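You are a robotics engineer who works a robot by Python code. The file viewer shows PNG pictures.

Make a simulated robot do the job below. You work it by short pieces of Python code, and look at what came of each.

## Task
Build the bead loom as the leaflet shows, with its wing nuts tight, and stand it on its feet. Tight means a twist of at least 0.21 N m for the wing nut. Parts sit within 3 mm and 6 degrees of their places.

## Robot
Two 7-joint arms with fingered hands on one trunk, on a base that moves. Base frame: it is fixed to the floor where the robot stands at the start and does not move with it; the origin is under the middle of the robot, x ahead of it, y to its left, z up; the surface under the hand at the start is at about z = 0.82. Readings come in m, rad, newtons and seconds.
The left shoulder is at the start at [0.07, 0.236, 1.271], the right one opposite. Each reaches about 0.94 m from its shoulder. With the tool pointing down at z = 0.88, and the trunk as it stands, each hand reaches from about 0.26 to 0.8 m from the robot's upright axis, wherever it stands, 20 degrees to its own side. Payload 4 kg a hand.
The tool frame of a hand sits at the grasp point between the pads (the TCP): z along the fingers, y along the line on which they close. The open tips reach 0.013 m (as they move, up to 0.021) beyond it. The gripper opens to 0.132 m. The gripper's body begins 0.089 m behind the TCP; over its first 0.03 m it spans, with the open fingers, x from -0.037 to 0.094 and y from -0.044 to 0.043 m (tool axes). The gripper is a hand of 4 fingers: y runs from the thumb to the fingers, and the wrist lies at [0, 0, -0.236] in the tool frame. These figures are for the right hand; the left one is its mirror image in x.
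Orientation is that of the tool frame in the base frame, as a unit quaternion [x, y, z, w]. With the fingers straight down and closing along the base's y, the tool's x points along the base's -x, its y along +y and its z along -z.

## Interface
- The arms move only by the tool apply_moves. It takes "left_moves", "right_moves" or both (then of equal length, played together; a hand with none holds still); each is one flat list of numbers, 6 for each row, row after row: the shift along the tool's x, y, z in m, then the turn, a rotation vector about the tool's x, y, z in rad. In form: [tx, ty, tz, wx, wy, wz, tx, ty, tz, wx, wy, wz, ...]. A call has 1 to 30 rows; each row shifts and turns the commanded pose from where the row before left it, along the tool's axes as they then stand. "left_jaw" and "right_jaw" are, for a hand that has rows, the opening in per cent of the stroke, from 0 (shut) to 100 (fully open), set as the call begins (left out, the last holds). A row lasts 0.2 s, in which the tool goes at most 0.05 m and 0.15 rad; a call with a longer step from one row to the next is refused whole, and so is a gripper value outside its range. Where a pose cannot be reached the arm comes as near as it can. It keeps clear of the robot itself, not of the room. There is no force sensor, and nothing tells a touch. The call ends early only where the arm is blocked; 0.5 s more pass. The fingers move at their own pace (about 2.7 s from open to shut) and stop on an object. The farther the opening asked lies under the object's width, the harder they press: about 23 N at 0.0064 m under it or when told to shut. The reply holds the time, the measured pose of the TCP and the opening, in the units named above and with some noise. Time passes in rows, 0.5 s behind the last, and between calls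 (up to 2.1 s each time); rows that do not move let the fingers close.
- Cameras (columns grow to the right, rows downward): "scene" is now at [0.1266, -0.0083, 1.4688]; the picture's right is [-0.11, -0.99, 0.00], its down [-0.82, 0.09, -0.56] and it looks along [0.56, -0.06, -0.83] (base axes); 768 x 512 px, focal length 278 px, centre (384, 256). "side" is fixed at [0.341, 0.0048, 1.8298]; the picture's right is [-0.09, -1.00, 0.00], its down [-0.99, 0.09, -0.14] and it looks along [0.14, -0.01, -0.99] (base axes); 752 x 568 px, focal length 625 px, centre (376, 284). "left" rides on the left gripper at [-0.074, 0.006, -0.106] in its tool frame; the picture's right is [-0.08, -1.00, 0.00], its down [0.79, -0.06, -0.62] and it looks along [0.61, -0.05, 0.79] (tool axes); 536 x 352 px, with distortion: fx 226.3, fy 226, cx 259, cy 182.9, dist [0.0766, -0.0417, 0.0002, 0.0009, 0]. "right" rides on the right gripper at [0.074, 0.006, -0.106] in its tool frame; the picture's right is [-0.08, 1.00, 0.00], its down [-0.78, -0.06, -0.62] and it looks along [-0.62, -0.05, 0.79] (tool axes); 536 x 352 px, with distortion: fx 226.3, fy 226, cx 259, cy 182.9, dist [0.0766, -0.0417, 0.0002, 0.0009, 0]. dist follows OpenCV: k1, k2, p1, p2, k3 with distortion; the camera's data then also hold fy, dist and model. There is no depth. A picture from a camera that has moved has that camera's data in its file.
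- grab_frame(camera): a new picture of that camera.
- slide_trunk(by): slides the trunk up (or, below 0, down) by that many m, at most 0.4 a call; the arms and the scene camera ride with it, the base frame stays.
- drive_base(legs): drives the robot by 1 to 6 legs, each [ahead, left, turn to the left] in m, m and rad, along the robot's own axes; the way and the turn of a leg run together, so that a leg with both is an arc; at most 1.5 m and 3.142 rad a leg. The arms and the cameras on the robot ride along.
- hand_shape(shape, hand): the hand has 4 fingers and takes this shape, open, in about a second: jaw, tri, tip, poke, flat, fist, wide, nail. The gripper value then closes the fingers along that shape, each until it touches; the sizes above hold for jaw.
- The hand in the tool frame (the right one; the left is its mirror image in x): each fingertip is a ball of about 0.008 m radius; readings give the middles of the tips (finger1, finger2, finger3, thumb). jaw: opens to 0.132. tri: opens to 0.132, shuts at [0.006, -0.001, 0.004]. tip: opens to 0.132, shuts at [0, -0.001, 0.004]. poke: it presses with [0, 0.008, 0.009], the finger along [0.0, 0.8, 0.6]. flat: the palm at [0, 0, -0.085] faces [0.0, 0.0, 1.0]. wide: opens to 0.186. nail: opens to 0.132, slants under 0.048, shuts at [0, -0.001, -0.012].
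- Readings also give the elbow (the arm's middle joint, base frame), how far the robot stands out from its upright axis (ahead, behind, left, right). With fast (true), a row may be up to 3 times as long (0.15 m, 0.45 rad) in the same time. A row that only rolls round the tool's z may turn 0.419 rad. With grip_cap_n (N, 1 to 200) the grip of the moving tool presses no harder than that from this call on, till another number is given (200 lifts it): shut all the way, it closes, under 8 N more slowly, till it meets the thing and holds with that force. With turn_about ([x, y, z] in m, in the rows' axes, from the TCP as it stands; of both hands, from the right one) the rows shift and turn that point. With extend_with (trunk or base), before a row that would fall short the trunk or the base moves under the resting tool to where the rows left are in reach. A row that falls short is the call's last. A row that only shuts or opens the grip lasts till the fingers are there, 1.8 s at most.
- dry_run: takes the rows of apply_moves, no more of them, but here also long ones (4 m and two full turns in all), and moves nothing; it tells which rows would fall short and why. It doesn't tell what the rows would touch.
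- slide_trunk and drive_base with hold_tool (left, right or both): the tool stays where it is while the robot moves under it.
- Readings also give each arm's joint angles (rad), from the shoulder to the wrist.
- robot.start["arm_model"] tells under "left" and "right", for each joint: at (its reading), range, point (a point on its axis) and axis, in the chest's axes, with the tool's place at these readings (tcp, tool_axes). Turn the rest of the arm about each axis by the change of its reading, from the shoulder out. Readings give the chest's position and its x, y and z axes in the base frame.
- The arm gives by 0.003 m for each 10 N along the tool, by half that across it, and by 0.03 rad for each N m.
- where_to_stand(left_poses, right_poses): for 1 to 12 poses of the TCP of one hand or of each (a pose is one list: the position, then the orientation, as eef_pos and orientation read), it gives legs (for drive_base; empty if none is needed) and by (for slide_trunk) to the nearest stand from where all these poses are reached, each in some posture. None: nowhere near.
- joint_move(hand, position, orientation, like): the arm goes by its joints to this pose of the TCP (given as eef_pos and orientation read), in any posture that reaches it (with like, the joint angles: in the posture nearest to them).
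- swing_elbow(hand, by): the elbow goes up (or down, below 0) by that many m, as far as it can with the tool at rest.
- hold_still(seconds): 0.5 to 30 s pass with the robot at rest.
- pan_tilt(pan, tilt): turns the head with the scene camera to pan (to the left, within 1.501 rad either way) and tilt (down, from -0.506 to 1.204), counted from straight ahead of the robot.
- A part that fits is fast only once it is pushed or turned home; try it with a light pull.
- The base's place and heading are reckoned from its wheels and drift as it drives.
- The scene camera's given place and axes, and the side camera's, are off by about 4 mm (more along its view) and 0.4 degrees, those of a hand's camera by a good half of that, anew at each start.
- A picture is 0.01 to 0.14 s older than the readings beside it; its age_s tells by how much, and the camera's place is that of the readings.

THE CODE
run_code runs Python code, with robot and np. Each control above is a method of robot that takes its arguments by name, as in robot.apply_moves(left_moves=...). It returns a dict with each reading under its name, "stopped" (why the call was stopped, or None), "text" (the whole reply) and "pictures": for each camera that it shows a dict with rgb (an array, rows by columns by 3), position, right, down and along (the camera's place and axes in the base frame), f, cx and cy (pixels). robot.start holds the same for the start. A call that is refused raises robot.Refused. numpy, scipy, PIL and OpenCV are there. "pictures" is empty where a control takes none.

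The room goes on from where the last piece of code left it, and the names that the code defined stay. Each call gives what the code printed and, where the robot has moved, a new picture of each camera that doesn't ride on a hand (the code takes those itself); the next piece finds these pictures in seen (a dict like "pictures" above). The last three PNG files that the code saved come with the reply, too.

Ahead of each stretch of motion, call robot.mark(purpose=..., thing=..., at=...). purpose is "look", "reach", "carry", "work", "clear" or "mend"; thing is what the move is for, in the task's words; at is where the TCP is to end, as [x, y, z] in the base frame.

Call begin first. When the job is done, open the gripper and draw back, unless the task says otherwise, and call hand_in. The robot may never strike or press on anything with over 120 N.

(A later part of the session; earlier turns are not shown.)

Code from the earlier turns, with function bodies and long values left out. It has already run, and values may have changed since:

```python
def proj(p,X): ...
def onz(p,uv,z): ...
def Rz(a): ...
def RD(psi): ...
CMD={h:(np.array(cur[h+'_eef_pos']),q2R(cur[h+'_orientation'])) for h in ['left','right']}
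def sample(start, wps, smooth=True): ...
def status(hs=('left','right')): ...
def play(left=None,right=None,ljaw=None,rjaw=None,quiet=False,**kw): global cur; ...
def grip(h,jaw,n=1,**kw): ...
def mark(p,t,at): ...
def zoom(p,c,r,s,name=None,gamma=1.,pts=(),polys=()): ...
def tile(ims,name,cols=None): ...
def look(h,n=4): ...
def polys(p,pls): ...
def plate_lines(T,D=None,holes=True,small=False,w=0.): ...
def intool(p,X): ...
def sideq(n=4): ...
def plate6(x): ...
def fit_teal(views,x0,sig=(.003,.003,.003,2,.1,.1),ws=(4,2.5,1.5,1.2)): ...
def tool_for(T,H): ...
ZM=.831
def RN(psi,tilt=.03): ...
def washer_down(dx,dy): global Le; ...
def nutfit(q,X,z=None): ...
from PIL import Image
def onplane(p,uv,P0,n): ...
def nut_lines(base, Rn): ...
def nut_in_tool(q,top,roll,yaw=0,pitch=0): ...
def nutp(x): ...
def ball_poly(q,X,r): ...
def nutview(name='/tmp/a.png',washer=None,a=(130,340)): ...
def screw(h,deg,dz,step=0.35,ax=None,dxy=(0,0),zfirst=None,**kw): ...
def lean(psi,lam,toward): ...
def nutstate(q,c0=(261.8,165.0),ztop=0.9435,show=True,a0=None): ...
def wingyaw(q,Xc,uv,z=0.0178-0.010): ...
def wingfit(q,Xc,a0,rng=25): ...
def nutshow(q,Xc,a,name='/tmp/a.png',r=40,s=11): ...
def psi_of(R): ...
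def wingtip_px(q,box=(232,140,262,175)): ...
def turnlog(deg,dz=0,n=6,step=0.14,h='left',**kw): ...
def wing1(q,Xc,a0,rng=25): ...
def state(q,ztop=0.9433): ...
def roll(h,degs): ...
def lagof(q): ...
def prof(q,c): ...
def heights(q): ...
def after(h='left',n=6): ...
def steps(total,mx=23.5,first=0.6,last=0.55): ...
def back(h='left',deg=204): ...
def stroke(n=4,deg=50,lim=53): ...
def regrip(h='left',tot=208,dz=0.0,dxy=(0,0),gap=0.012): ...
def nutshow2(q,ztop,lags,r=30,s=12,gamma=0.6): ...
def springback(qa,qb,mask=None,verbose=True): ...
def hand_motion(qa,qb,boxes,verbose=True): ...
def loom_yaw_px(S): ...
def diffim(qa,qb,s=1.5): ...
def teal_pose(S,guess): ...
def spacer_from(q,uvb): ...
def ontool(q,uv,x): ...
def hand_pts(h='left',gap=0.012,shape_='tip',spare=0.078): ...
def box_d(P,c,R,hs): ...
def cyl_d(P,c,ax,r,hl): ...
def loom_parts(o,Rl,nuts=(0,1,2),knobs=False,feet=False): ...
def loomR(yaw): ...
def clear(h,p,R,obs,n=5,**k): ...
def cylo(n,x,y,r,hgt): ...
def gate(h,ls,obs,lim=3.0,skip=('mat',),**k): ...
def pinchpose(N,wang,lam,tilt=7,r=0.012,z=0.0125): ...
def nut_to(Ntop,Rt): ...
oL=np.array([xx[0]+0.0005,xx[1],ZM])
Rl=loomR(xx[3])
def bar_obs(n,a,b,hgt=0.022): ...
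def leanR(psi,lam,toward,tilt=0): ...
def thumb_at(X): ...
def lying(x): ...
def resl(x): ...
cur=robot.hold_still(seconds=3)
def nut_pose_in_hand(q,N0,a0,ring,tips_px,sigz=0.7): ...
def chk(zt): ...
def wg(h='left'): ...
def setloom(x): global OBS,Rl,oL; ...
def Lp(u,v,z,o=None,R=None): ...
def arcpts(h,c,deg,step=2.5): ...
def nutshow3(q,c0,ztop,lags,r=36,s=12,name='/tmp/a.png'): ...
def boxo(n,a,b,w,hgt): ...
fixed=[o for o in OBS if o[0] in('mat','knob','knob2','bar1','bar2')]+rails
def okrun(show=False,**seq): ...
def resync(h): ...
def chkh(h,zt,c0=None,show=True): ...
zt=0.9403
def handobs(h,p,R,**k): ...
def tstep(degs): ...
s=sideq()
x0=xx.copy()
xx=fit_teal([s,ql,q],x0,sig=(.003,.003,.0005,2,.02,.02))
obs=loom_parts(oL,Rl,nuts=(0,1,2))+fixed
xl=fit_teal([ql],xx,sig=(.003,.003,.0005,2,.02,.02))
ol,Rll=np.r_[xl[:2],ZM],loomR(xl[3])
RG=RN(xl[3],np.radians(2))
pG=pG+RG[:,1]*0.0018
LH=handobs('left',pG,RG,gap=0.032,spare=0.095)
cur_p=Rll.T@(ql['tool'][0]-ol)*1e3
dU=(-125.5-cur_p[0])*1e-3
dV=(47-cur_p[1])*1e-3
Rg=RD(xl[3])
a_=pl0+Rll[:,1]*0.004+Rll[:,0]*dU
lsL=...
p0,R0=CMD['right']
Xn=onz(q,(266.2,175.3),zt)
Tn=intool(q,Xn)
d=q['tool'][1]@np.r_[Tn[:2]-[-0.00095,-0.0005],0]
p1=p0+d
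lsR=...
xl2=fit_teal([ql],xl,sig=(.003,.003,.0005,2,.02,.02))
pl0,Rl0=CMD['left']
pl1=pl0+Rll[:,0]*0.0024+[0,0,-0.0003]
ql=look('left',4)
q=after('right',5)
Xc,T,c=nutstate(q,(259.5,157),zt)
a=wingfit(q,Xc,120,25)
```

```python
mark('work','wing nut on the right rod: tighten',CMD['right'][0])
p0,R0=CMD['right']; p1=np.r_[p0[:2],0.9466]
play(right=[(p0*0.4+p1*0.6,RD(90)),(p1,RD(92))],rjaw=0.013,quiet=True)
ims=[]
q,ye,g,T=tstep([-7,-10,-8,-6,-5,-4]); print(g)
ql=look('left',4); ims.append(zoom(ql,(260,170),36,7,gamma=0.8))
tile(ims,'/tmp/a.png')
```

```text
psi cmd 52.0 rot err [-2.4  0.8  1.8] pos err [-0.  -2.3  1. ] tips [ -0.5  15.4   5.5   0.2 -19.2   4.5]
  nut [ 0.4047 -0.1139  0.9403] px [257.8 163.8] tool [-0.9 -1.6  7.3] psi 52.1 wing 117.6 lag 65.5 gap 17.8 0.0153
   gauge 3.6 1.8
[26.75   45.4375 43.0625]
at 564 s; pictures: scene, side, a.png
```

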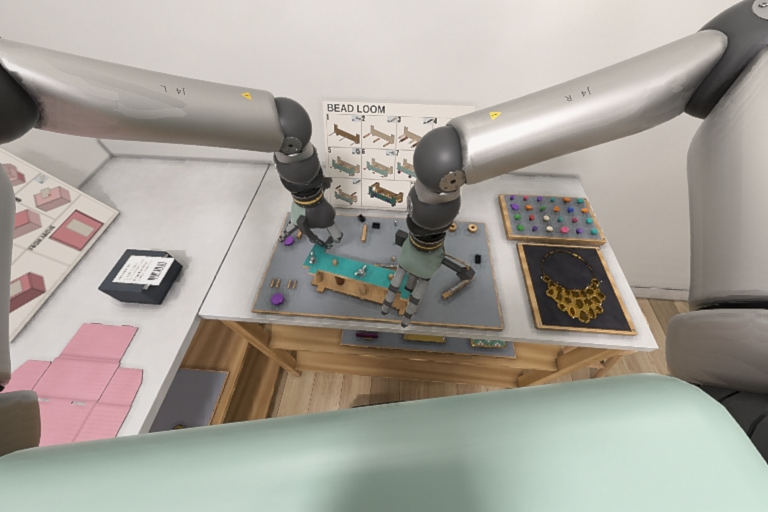

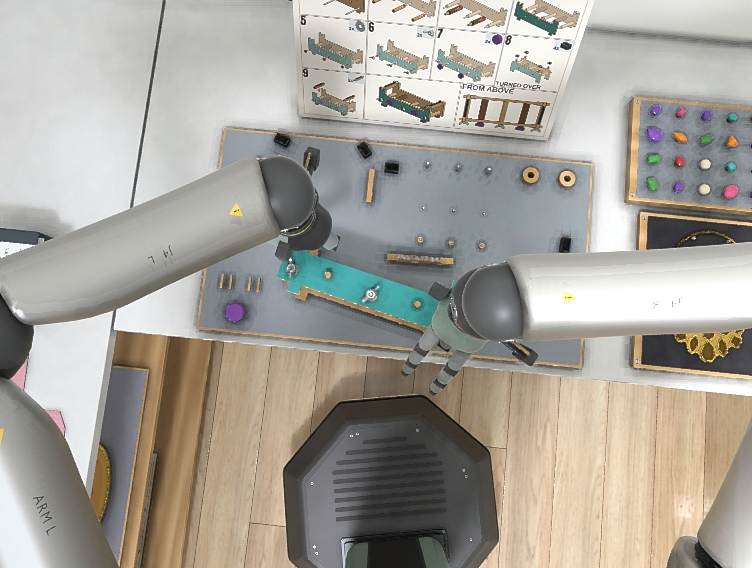

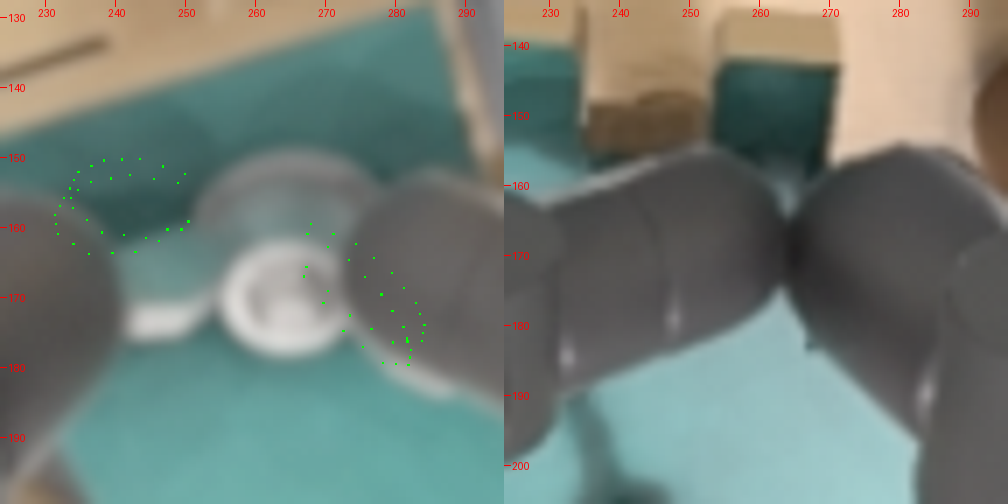

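```python
status(('left','right')); print(cur['left_fingertips'],cur['right_fingertips'])
ql=look('left',5); q=look('right',5); s=sideq()
print(ql['raw'],CMD['left'][0])
tile([Image.fromarray(ql['rgb']).resize((1072,704)),Image.fromarray(q['rgb']).resize((1072,704))],'/tmp/a.png',1)
```

```text
left t=563.3 pos [0.5418 0.0963 0.939 ] err mm [ 2.1 -0.6  8.8] rot mrad [-2.4 -1.6 -0.7] open 0.0013 q [1.939, 0.298, -2.178, 1.679, -1.042, 0.295, -2.187]
right t=563.3 pos [ 0.4037 -0.1145  0.9467] err mm [ 0.7 -3.2  0.1] rot mrad [-2.7  0.9  3.6] open 0.0153 q [1.906, 0.494, -1.995, 2.199, -1.194, 0.087, 0.745]
[[-0.023, 0.1023, -0.0113], [-0.0007, 0.0057, 0.0043], [0.023, 0.1032, -0.0124], [-0.0002, -0.0109, 0.0032]] [[0.0229, 0.1032, -0.0118], [-0.0005, 0.0154, 0.0055], [-0.0232, 0.0977, -0.0085], [0.0002, -0.0192, 0.0045]]
(array([0.5381, 0.091 , 0.9397]), array([0.5418, 0.0963, 0.939 ])) [0.5397 0.0969 0.9302]
at 564 s; pictures: a.png
```

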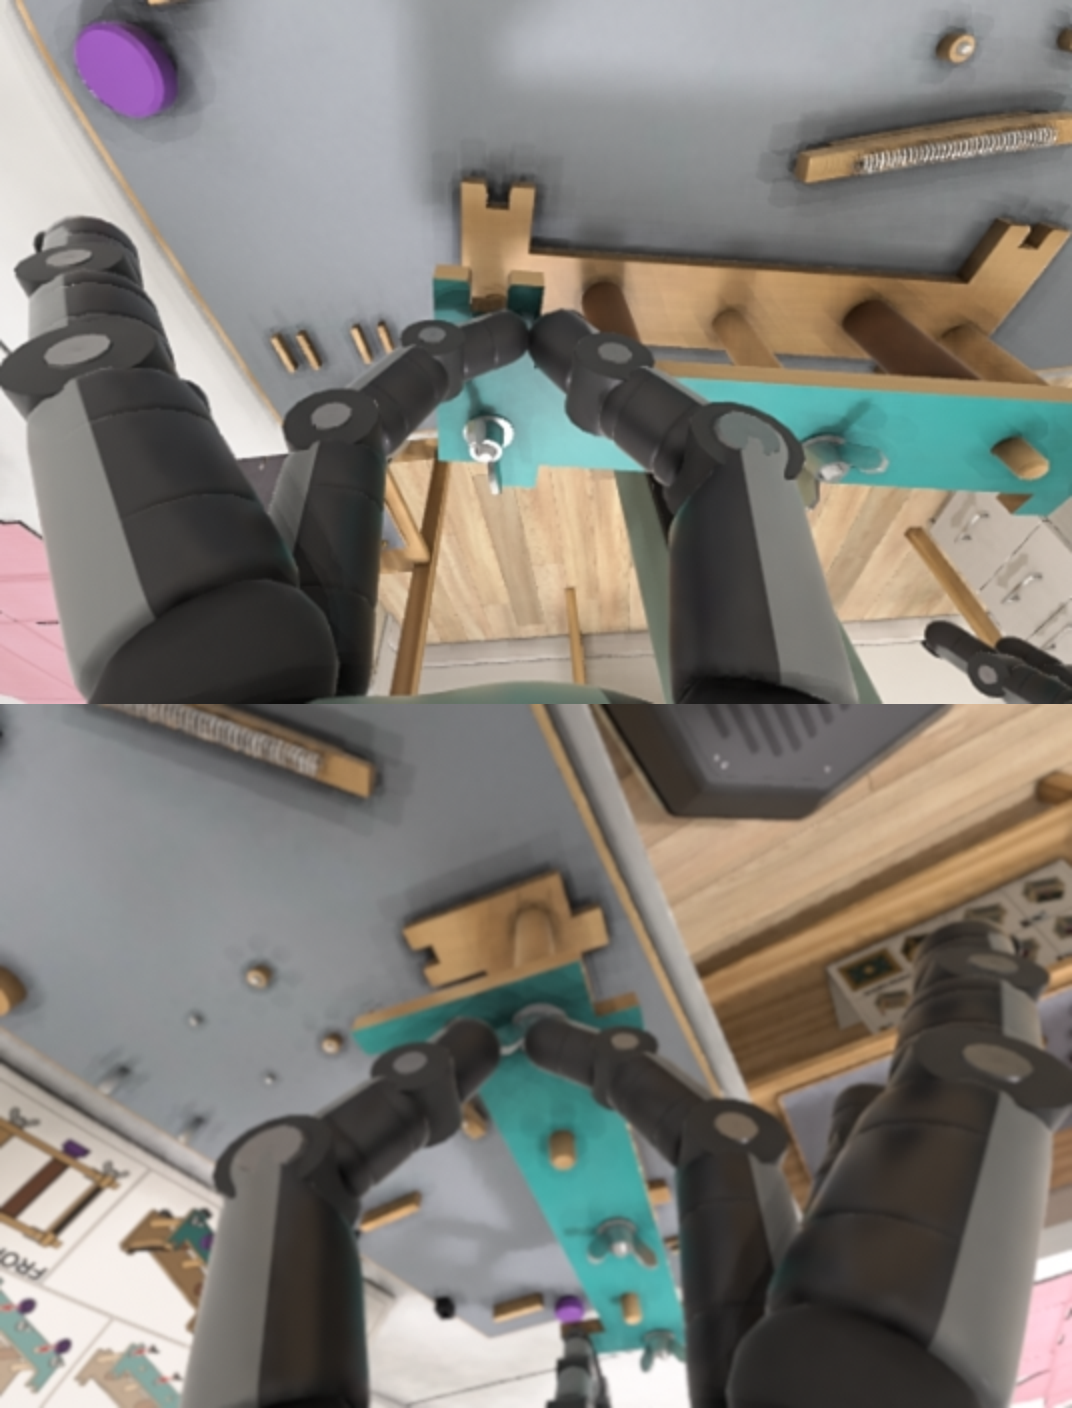

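```python
pl0,Rl0=CMD['left']; p0,R0=CMD['right']
play(left=[(pl0+[0.0005,-0.0005,0.002],Rl0),(pl0+[0.001,-0.001,0.0036],Rl0)],right=[(p0,RD(57)),(p0+[0.001,0.001,0.001],RD(65)),(p0+[0.002,0.002,0.002],RD(73)),(p0+[0.002,0.002,0.002],RD(81))],rjaw=0.046,quiet=True)
status(('left',))
q=after('right',5); ql=look('left',4); s=sideq()
x0=xx.copy(); x0[:2]-=Rl[:2,0]*0.003
xx=fit_teal([s,q],x0,sig=(.003,.003,.0005,2,.02,.02)); setloom(xx); obs=loom_parts(oL,Rl,nuts=(0,1,2))+fixed
Xc,T,c=nutstate(q,tuple(proj(q,np.r_[(oL+0.122*Rl[:,0])[:2],zt])),zt); a=wingfit(q,Xc,118,30); print('wing',a)
tile([nutshow(q,Xc,a,None,s=8),zoom(ql,(260,170),64,5,gamma=0.8)],'/tmp/a.png')
```

```text
left t=565.3 pos [0.5408 0.0936 0.9328] err mm [ 0.1 -2.3 -1. ] rot mrad [-3.5  2.8 -0.7] open 0.0 q [1.934, 0.297, -2.176, 1.681, -1.038, 0.295, -2.182]
  psi cmd 81.0 rot err [0.9 3.6 3.5] pos err [ 0.7 -0.3  0.7] tips [  0.8  30.9   5.6   0.8 -33.5   4.1]
efit [  0.4521   0.0062   0.9249 -23.1223   0.0224   0.0175] sd [ 0.08  0.1   0.15 39.88  3.13  0.99] rms px 0.40
ring px [264.56 165.83] r 9.28 world [ 0.4039 -0.1054  0.9403] tool mm [-3.88  2.31  9.  ] | hand rot err mrad [0.9 3.6 3.5] pos err [ 0.7 -0.3  0.7] tips [  0.8  30.9   5.6   0.8 -33.5   4.1]
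wing 147.5
at 565 s; pictures: scene, side, a.png
```

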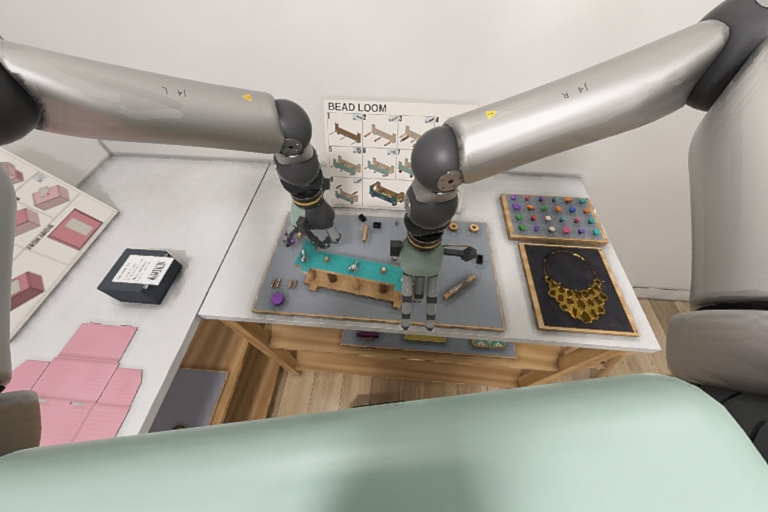

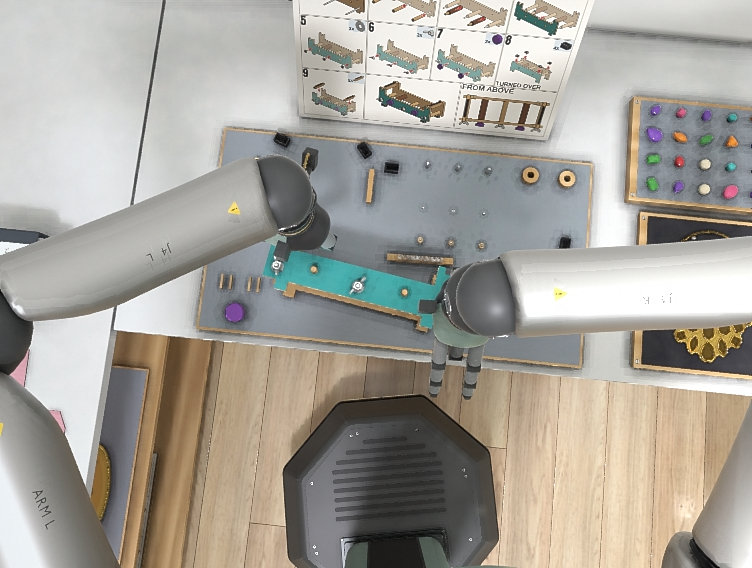

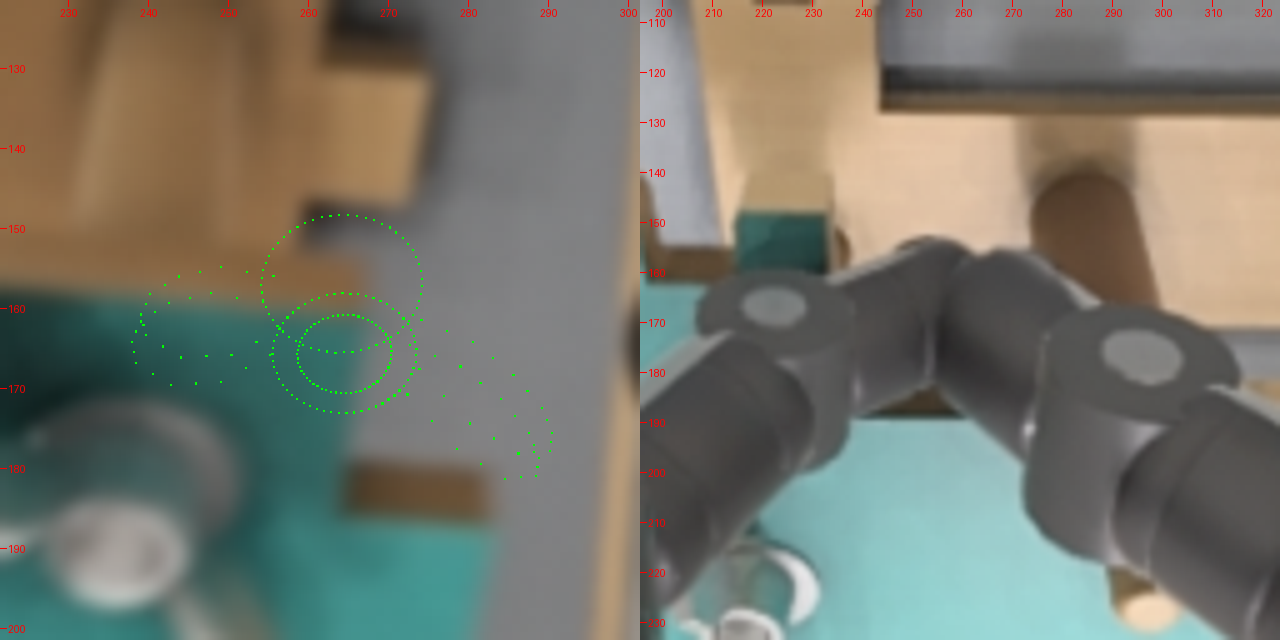

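```python
Xm=onz(s,(358,286),0.9405); Xl_=onz(s,(276.5,265),0.9405); dd=Xl_-Xm; yw=np.degrees(np.arctan2(dd[1],dd[0]))-90; print(Xm,Xl_,yw)
xx=fit_teal([s,q,ql],np.r_[Xm[:2],0.9298,yw,0,0],sig=(.003,.003,.0005,2,.02,.02)); xx=fit_teal([s,q,ql],xx,sig=(.003,.003,.0005,2,.02,.02)); setloom(xx); obs=loom_parts(oL,Rl,nuts=(0,1,2))+fixed
Xc=onz(q,(236,190.5),zt); print(Xc,oL+0.122*Rl[:,0]); a=wingfit(q,Xc,128,30); print(a)
tile([zoom(q,(240,190),45,7,gamma=0.7,polys=polys(q,nut_lines(Xc-[0,0,0.01],Rz(a)))),zoom(s,(360,285),110,3,polys=polys(s,plate_lines(plate6(xx),small=True)))],'/tmp/a.png')
print(cur['left_fingertips'],cur['left_opening']); print('left in plate frame',(Rl.T@(ql['tool'][0]-oL)*1e3).round(1))
print(clear('right',*q['tool'],obs,3,gap=0.046,spare=0.1),clear('left',*ql['tool'],obs,3,gap=0.0,spare=0.1))
```

```text
[0.4639 0.0217 0.9405] [0.5046 0.1371 0.9405] -19.409873704127435
efit [  0.4655   0.0232   0.9305 -19.3427   0.0091  -0.0005] sd [ 0.04  0.05  0.05 25.6   1.52  0.47] rms px 0.43
efit [  0.4655   0.0232   0.9306 -19.3311   0.0104  -0.0008] sd [ 0.04  0.05  0.05 25.88  1.55  0.47] rms px 0.44
[ 0.4266 -0.0905  0.9403] [ 0.4252 -0.0919  0.831 ]
128.5
[[-0.0232, 0.0863, -0.0015], [0.0002, 0.0041, 0.0052], [0.0231, 0.0862, -0.0001], [-0.0005, -0.0053, 0.0007]] 0.0
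left in plate frame [-92.6  47.2 102.5]
[(np.float64(1.0), 'nut2', [-0.0, -33.0, 4.0]), (np.float64(5.6), 'teal', [-0.0, -33.0, 4.0]), (np.float64(8.9), 'teal post', [-0.0, -33.0, 4.0])] [(np.float64(-3.5), 'teal post', [0.0, 11.0, -1.0]), (np.float64(7.5), 'teal', [0.0, -12.0, -0.0]), (np.float64(22.6), 'nut0', [0.0, 23.0, -19.0])]
at 565 s; pictures: a.png
```

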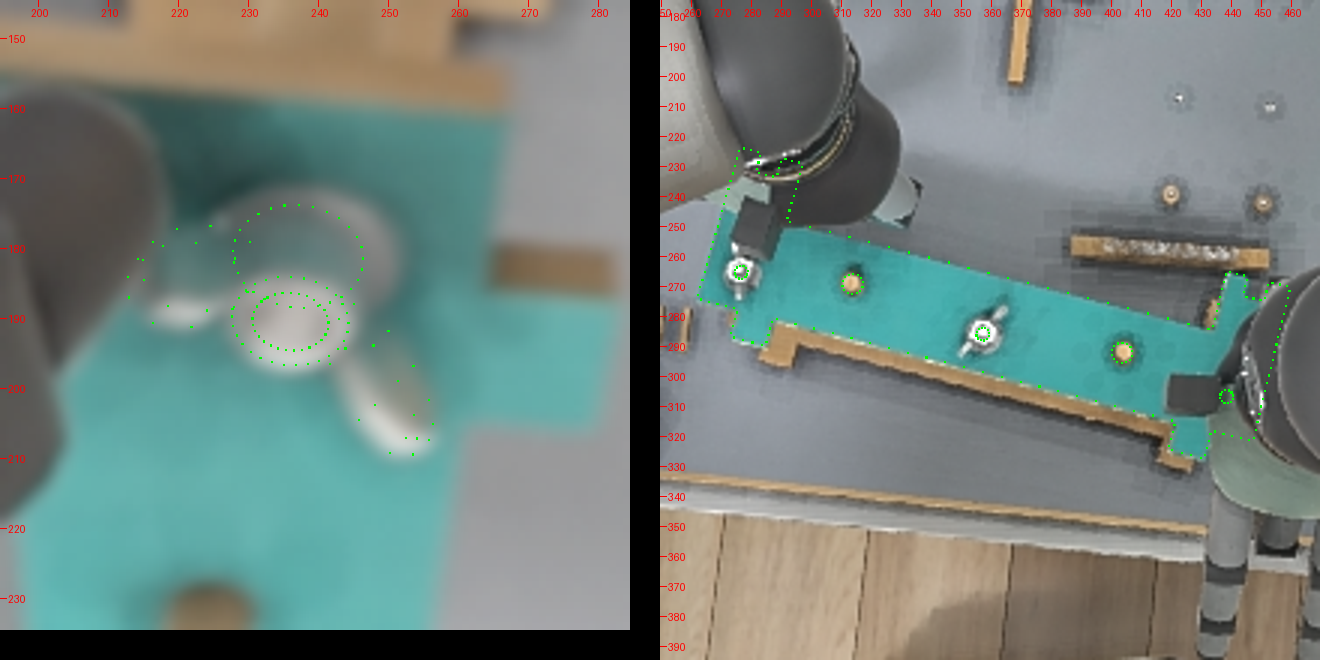

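```python
pl0,Rl0=CMD['left']; bL=ql['tool'][0]-pl0; print(bL)
bL=np.array([-0.001,0.0005,-0.001])
pS=Lp(-124.5,72.5,0.9292)-bL; RS=RD(xx[3])
lsL=sample(CMD['left'],[(pl0+Rl[:,0]*0.003+Rl[:,1]*0.004+[0,0,0.012],Rl0,0.008),(Lp(-100,75,0.944)-bL,RS,0.018),(pS+Rl[:,1]*0.003+[0,0,0.004],RS,0.015),(pS,RS,0.005)])
p0,R0=CMD['right']; pM=np.r_[oL[:2],0.9475]; bR=np.array([-0.0003,-0.0003,0.0005])
lsR=sample(CMD['right'],[(p0+[-0.003,-0.001,0.026],R0,0.013),(pM-bR+[-0.004,-0.01,0.027],RD(100),0.035),(pM-bR+[0,0,0.008],RD(103),0.015)])
LH=handobs('left',pS,RS,gap=0.014,spare=0.1)
gate('right',lsR[1:],obs+[LH],0.5,gap=0.046,spare=0.102); print([clear('left',p,R,obs,1,gap=0.014,spare=0.1)[0][:2] for p,R in lsL])
n=max(len(lsL),len(lsR)); assert okrun(left=lsL+[lsL[-1]]*(n-len(lsL)),right=lsR+[lsR[-1]]*(n-len(lsR)))
mark('reach','middle wing nut; the other hand steadies the loom',pM)
play(left=lsL,right=lsR,ljaw=0.012,rjaw=0.044,grip_cap_n=200,quiet=True)
q=after('right',5); ql=look('left',4); Xc,T,c=nutstate(q,tuple(proj(q,np.r_[oL[:2],zt])),zt); a=wingfit(q,Xc,131,25); print('wing',a)
tile([nutshow(q,Xc,a,None,s=8),zoom(ql,(260,180),42,7,gamma=0.8)],'/tmp/a.png')
```

```text
[ 0.0001 -0.001  -0.0003]
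rows 9 worst (np.float64(1.1), 'nut2', [-0.0, -33.0, 4.0])
[(np.float64(-3.9), 'teal post'), (np.float64(0.7), 'teal post'), (np.float64(2.1), 'teal post'), (np.float64(7.8), 'teal post'), (np.float64(8.7), 'teal post'), (np.float64(7.4), 'teal post'), (np.float64(5.2), 'teal post'), (np.float64(4.6), 'teal post')]
  psi cmd -257.0 rot err [-1.6  0.8  6.7] pos err [-0.3  0.1 -0. ] tips [  0.4  27.7   5.5  -0.2 -30.9   3.8]
ring px [257.26 158.33] r 9.42 world [0.4672 0.0256 0.9403] tool mm [-1.69 -2.04 14.68] | hand rot err mrad [-1.6  0.8  6.7] pos err [-0.3  0.1 -0. ] tips [  0.4  27.7   5.5  -0.2 -30.9   3.8]
wing 132.0
at 568 s; pictures: scene, side, a.png
```

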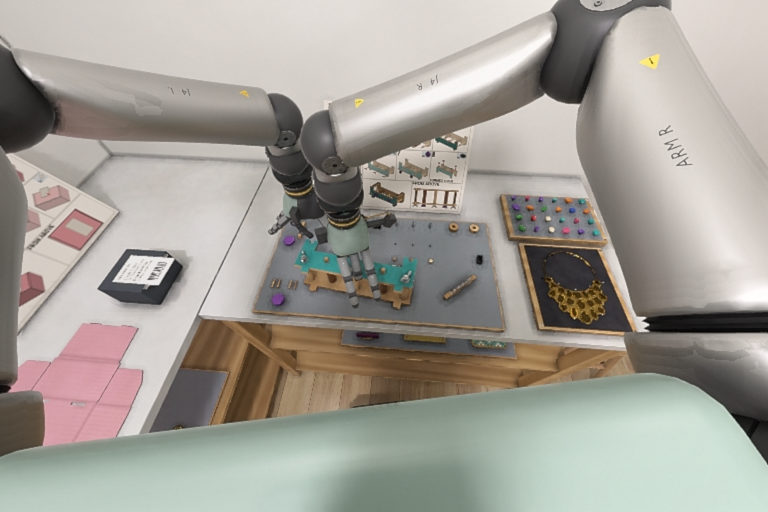

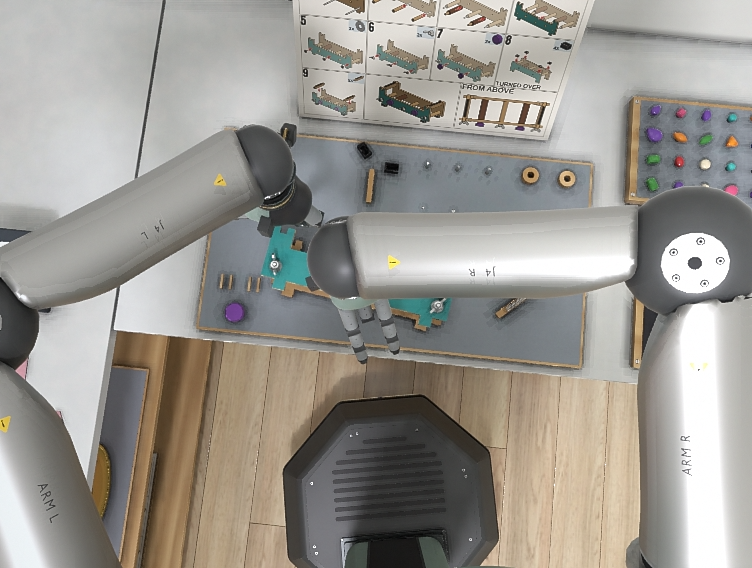

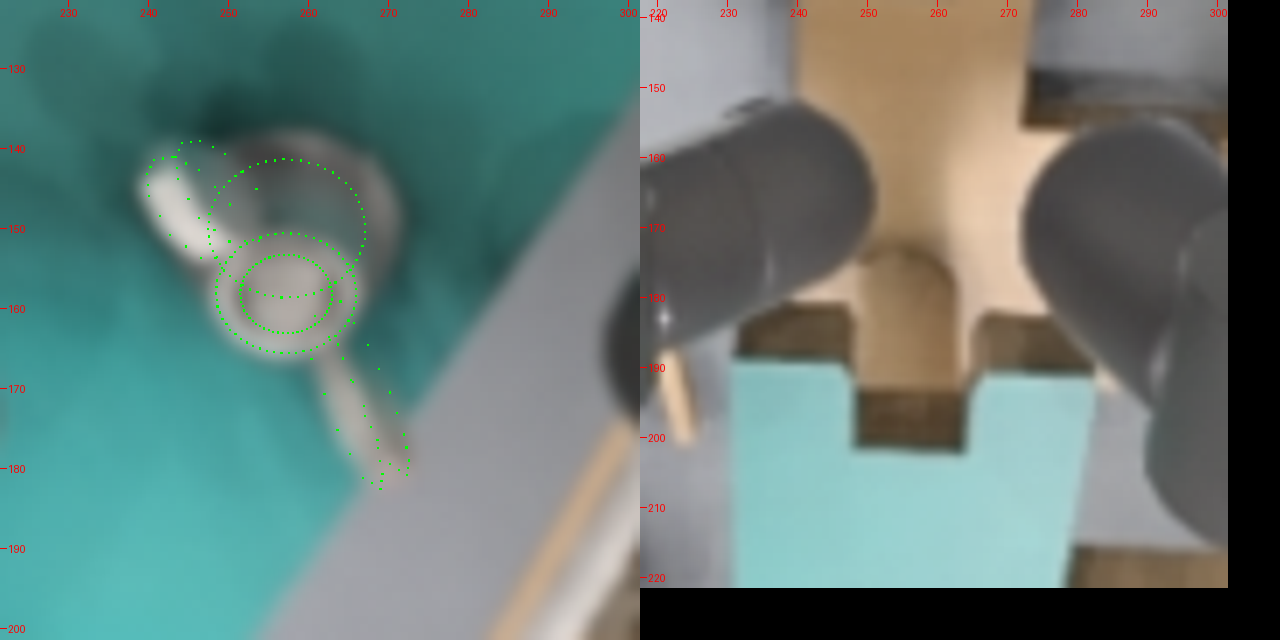

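```python
import inspect
from PIL import Image
S=sideq(); ql=look('left',4); q=look('right',4)
Image.fromarray(S['rgb'].astype(np.uint8)).resize((1504,1136),Image.BICUBIC).save('/tmp/a.png')
Image.fromarray(np.vstack([ql['rgb'],q['rgb']]).astype(np.uint8)).resize((1072,1408),Image.BICUBIC).save('/tmp/b.png')
```

```text
at 568 s; pictures: a.png, b.png
```

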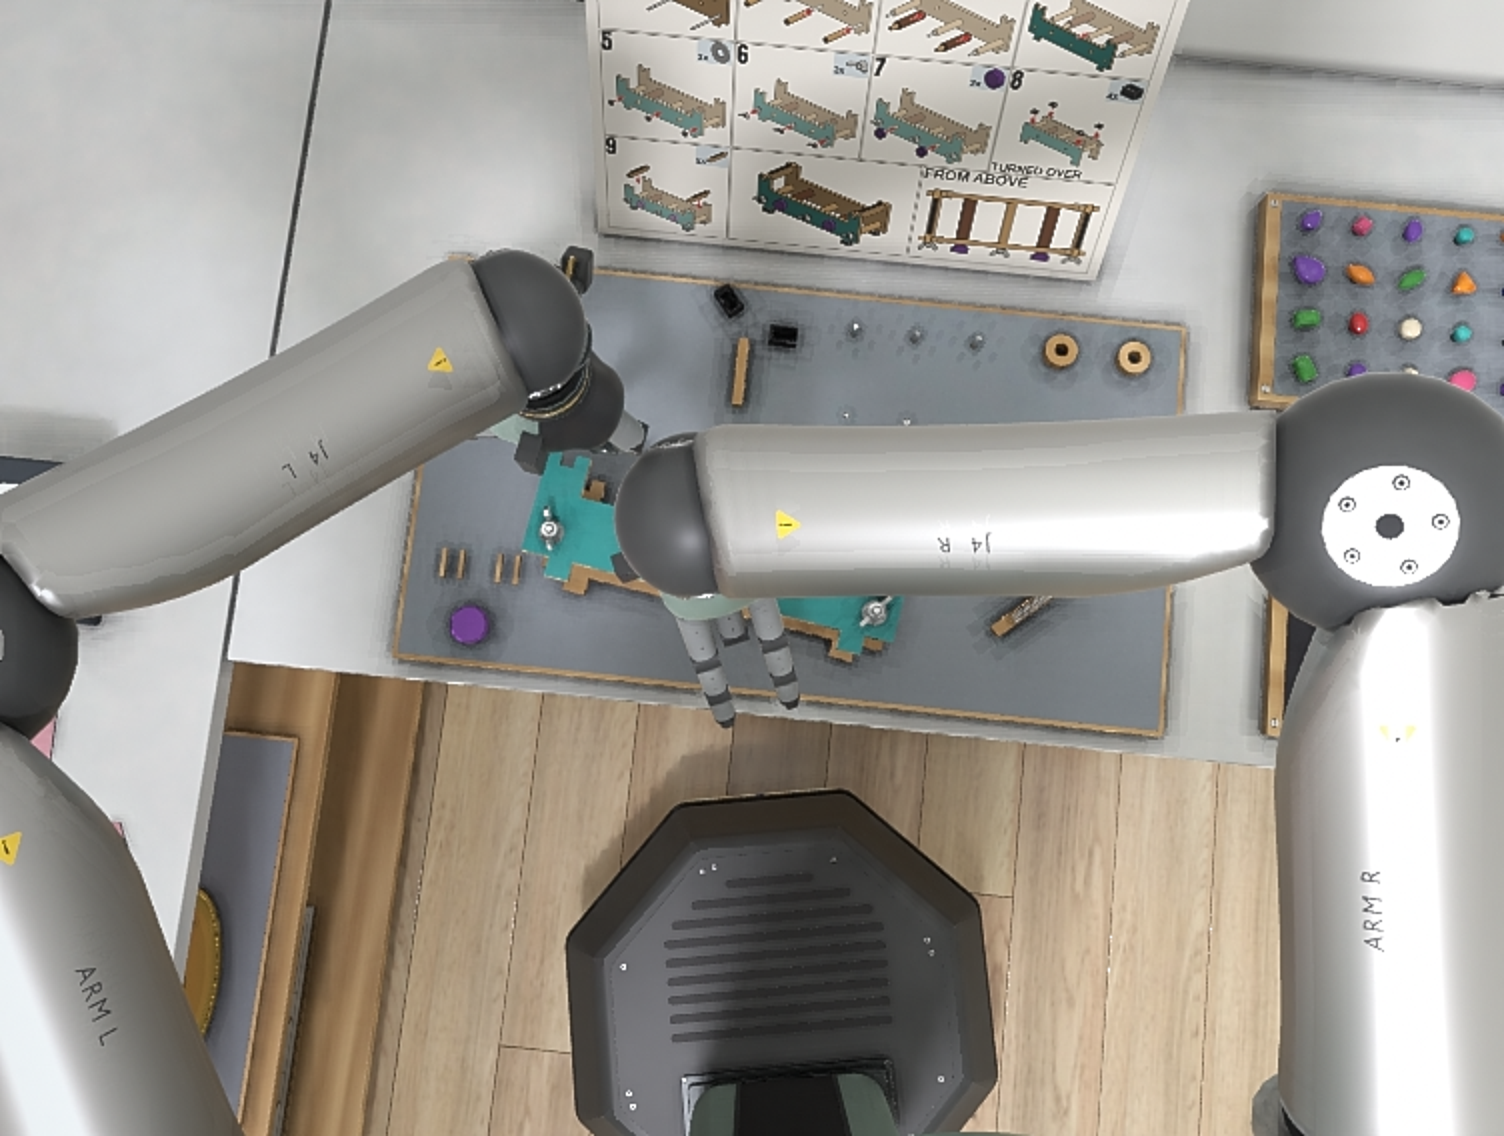

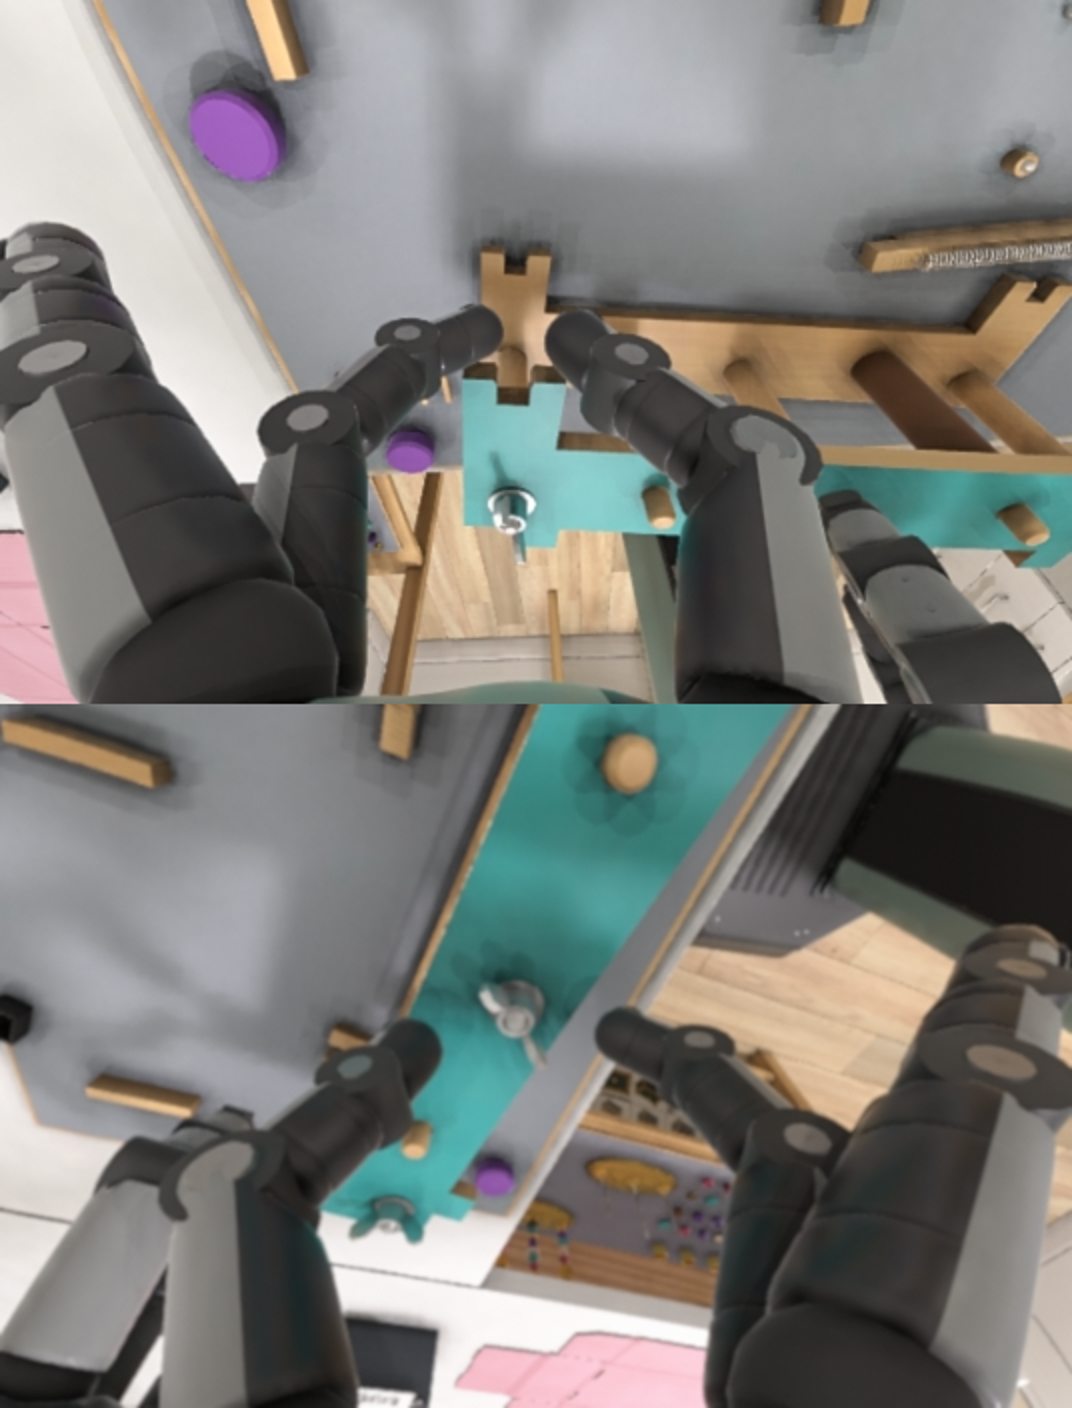

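```python
pl,Rl_=CMD['left']; pr,Rr=CMD['right']
dl=Rl@np.array([-3,-5,0])*1e-3; dr=Rr@np.array([-0.7,-1.5,0])*1e-3
print(dl,dr)
L=[(pl+dl*0.6,Rl_),(pl+dl,Rl_)]
Rr_=[(pr+dr+[0,0,-0.003],Rr),(pr+dr+[0,0,-0.008],Rr)]
assert okrun(False,left=L,right=Rr_)
mark('reach','middle wing nut',Rr_[-1][0])
play(left=L,right=Rr_,rjaw=0.013)
grip('right',0.013,quiet=True)
ims=[]; q,T,lag=chkh('right',zt); ims[-1]=nutshow3(q,(259.2,163.6),zt,[28],s=7,name=None)
ql=after('left',3); ims.append(zoom(ql,(260,175),36,7,gamma=0.7)); tile(ims,'/tmp/a.png'); print(wg('right'),wg('left'))
```

```text
[-0.0037  0.0045  0.    ] [0.0013 0.001  0.    ]
left t=569.3 pos [0.5733 0.1221 0.9292] err mm [ 0.9  1.5 -1. ] rot mrad [ 0.7  3.9 -4.4] open 0.0121 q [1.913, 0.307, -2.213, 1.566, -1.038, 0.328, -2.241]
right t=569.3 pos [0.467  0.0242 0.9476] err mm [-0.1 -0.3  0.6] rot mrad [-1.6  1.2  5.7] open 0.0239 q [1.901, 0.077, -1.998, 1.751, -1.121, 0.251, -0.143]
  psi cmd -257.0 rot err [-2.1  1.5  7.3] pos err [ 0.  -0.3  0.5] tips [ -0.1  14.4   5.8  -0.2 -16.4   2.8]
  nut [0.4681 0.0254 0.9403] px [258.5 163.9] tool [-1.  -1.2  7.2] psi -256.6 wing -206.6 lag 50.0 gap 14.0 0.0126
  psi cmd -19.3 rot err [ 1.7  4.7 -4.5] pos err [-0.   0.8 -1.1] tips [ -0.1  13.6   4.8   0.6 -16.5   1.7]
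5.7 -4.4
at 570 s; pictures: scene, side, a.png
```

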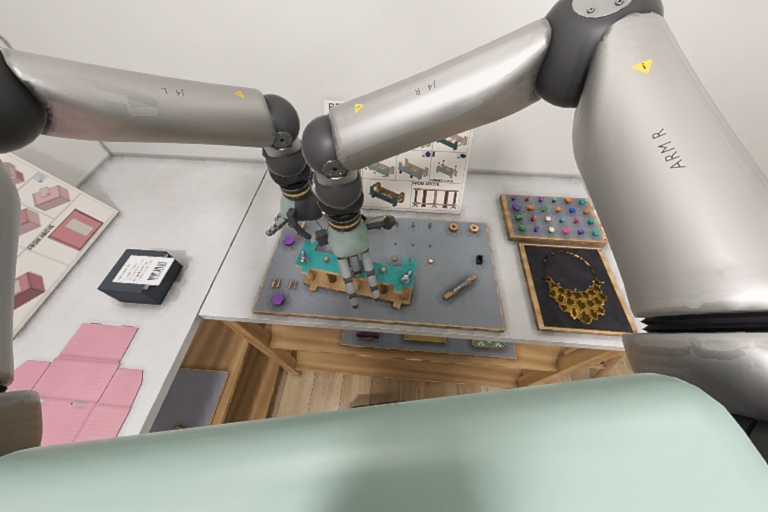

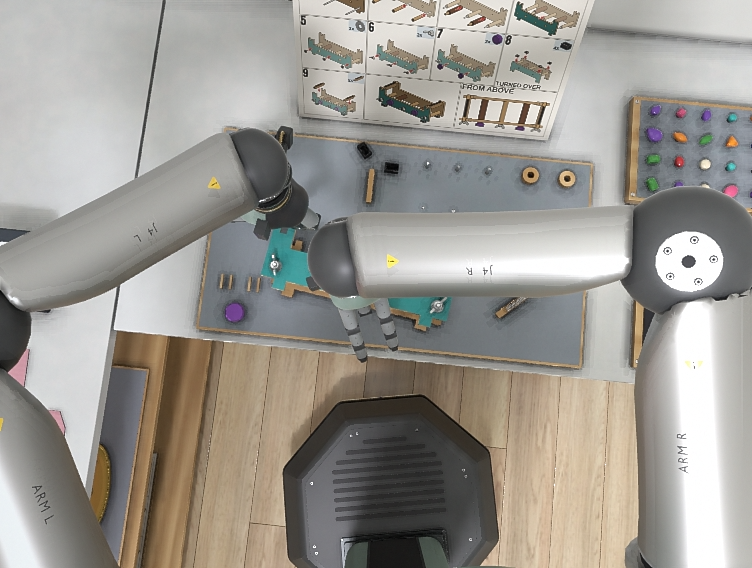

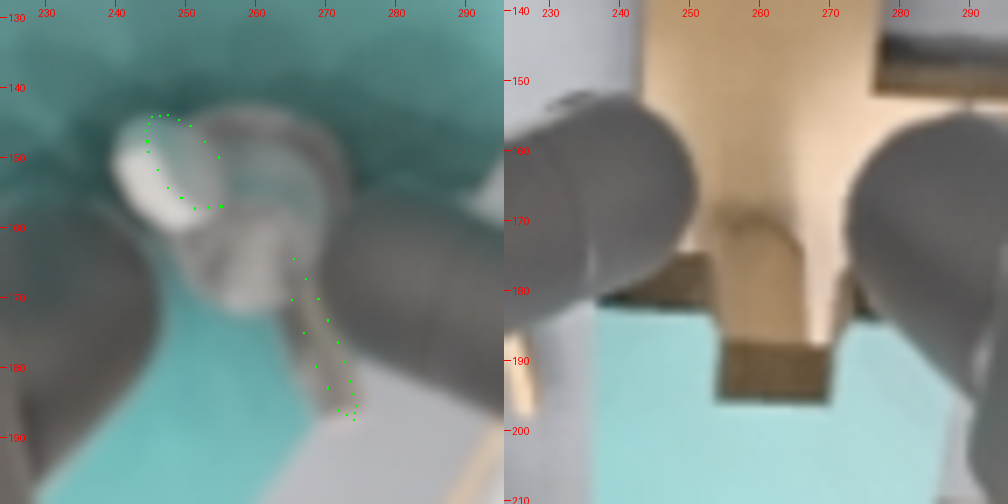

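```python
pl,Rl_=CMD['left']; pr,Rr=CMD['right']
dl=Rl@np.array([0,-0.8,0])*1e-3
rs=roll('right',[-20,-12,-10]); d=Rr@np.array([0,-0.5,0])*1e-3
L=[(pl+dl,Rl_)]*3
assert okrun(False,left=L,right=rs)
mark('work','middle wing nut',pr)
play(left=L,right=rs,quiet=True)
ims=[]; q,T,lag=chkh('right',zt); ims[-1]=nutshow3(q,(259.2,163.6),zt,[56,66],s=7,name=None)
ql=after('left',3); ims.append(zoom(ql,(260,175),36,7,gamma=0.7)); tile(ims,'/tmp/a.png'); print(wg('right'),wg('left'))
```

```text
psi cmd 61.0 rot err [0.4 0.1 4. ] pos err [-0.6  0.2  0.3] tips [  0.1  15.3   5.4   0.9 -16.1   4.2]
  nut [0.4677 0.025  0.9403] px [259.1 163.8] tool [-0.8 -0.8  7. ] psi 61.2 wing 116.7 lag 55.5 gap 14.6 0.013
  psi cmd -19.3 rot err [-0.1  4.6 -3.7] pos err [-0.  -0.5 -0.6] tips [ -0.1  13.6   4.8   0.6 -16.5   1.7]
3.2 -4.4
at 571 s; pictures: scene, side, a.png
```

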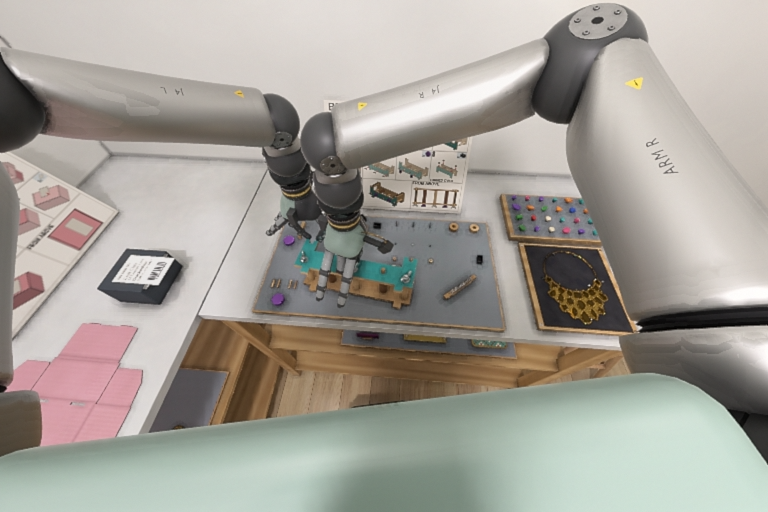

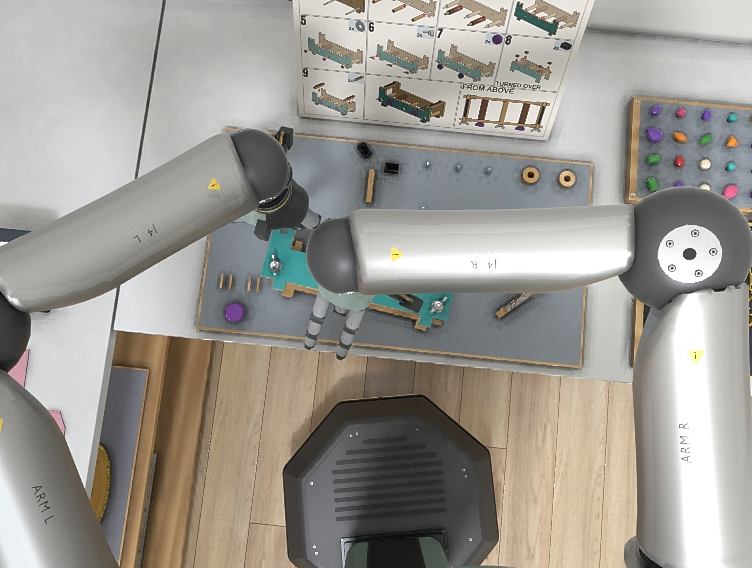

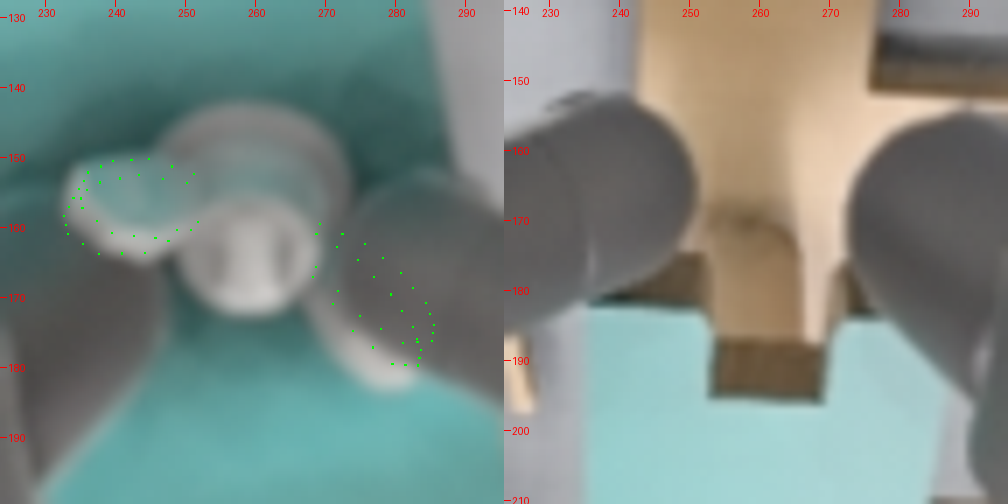

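```python
ims=[]
for d in ([-15],[-12]):
    q,ye,g,T=tstep(d)
    if ye>9 or np.hypot(T[0]+.0009,T[1]+.0006)>0.0015: break
ql=after('left',3); ims.append(zoom(ql,(260,175),36,7,gamma=0.7)); tile(ims,'/tmp/a.png')
```

```text
psi cmd 46.0 rot err [-0.5  1.8  7.4] pos err [-0.7  0.4  1.1] tips [  0.1  15.3   5.4   0.9 -16.1   4.2]
  nut [0.4686 0.0257 0.9403] px [259.  164.8] tool [-2.1 -0.9  7.8] psi 46.4 wing 106.4 lag 60.0 gap 14.6 0.013
   gauge 7.2 7.4
  psi cmd 34.0 rot err [-3.1 -2.7  8.8] pos err [-0.7  0.7  0.5] tips [  0.1  15.3   5.4   0.9 -16.1   4.2]
  nut [0.4676 0.0243 0.9403] px [258.2 163.1] tool [-0.5 -1.3  7.2] psi 34.5 wing 90.5 lag 56.0 gap 14.6 0.013
   gauge 7.7 8.8
  psi cmd -19.3 rot err [-0.2  4.8 -3.8] pos err [-0.1 -0.6 -0.7] tips [ -0.1  13.6   4.8   0.6 -16.5   1.7]
at 573 s; pictures: scene, side, a.png
```

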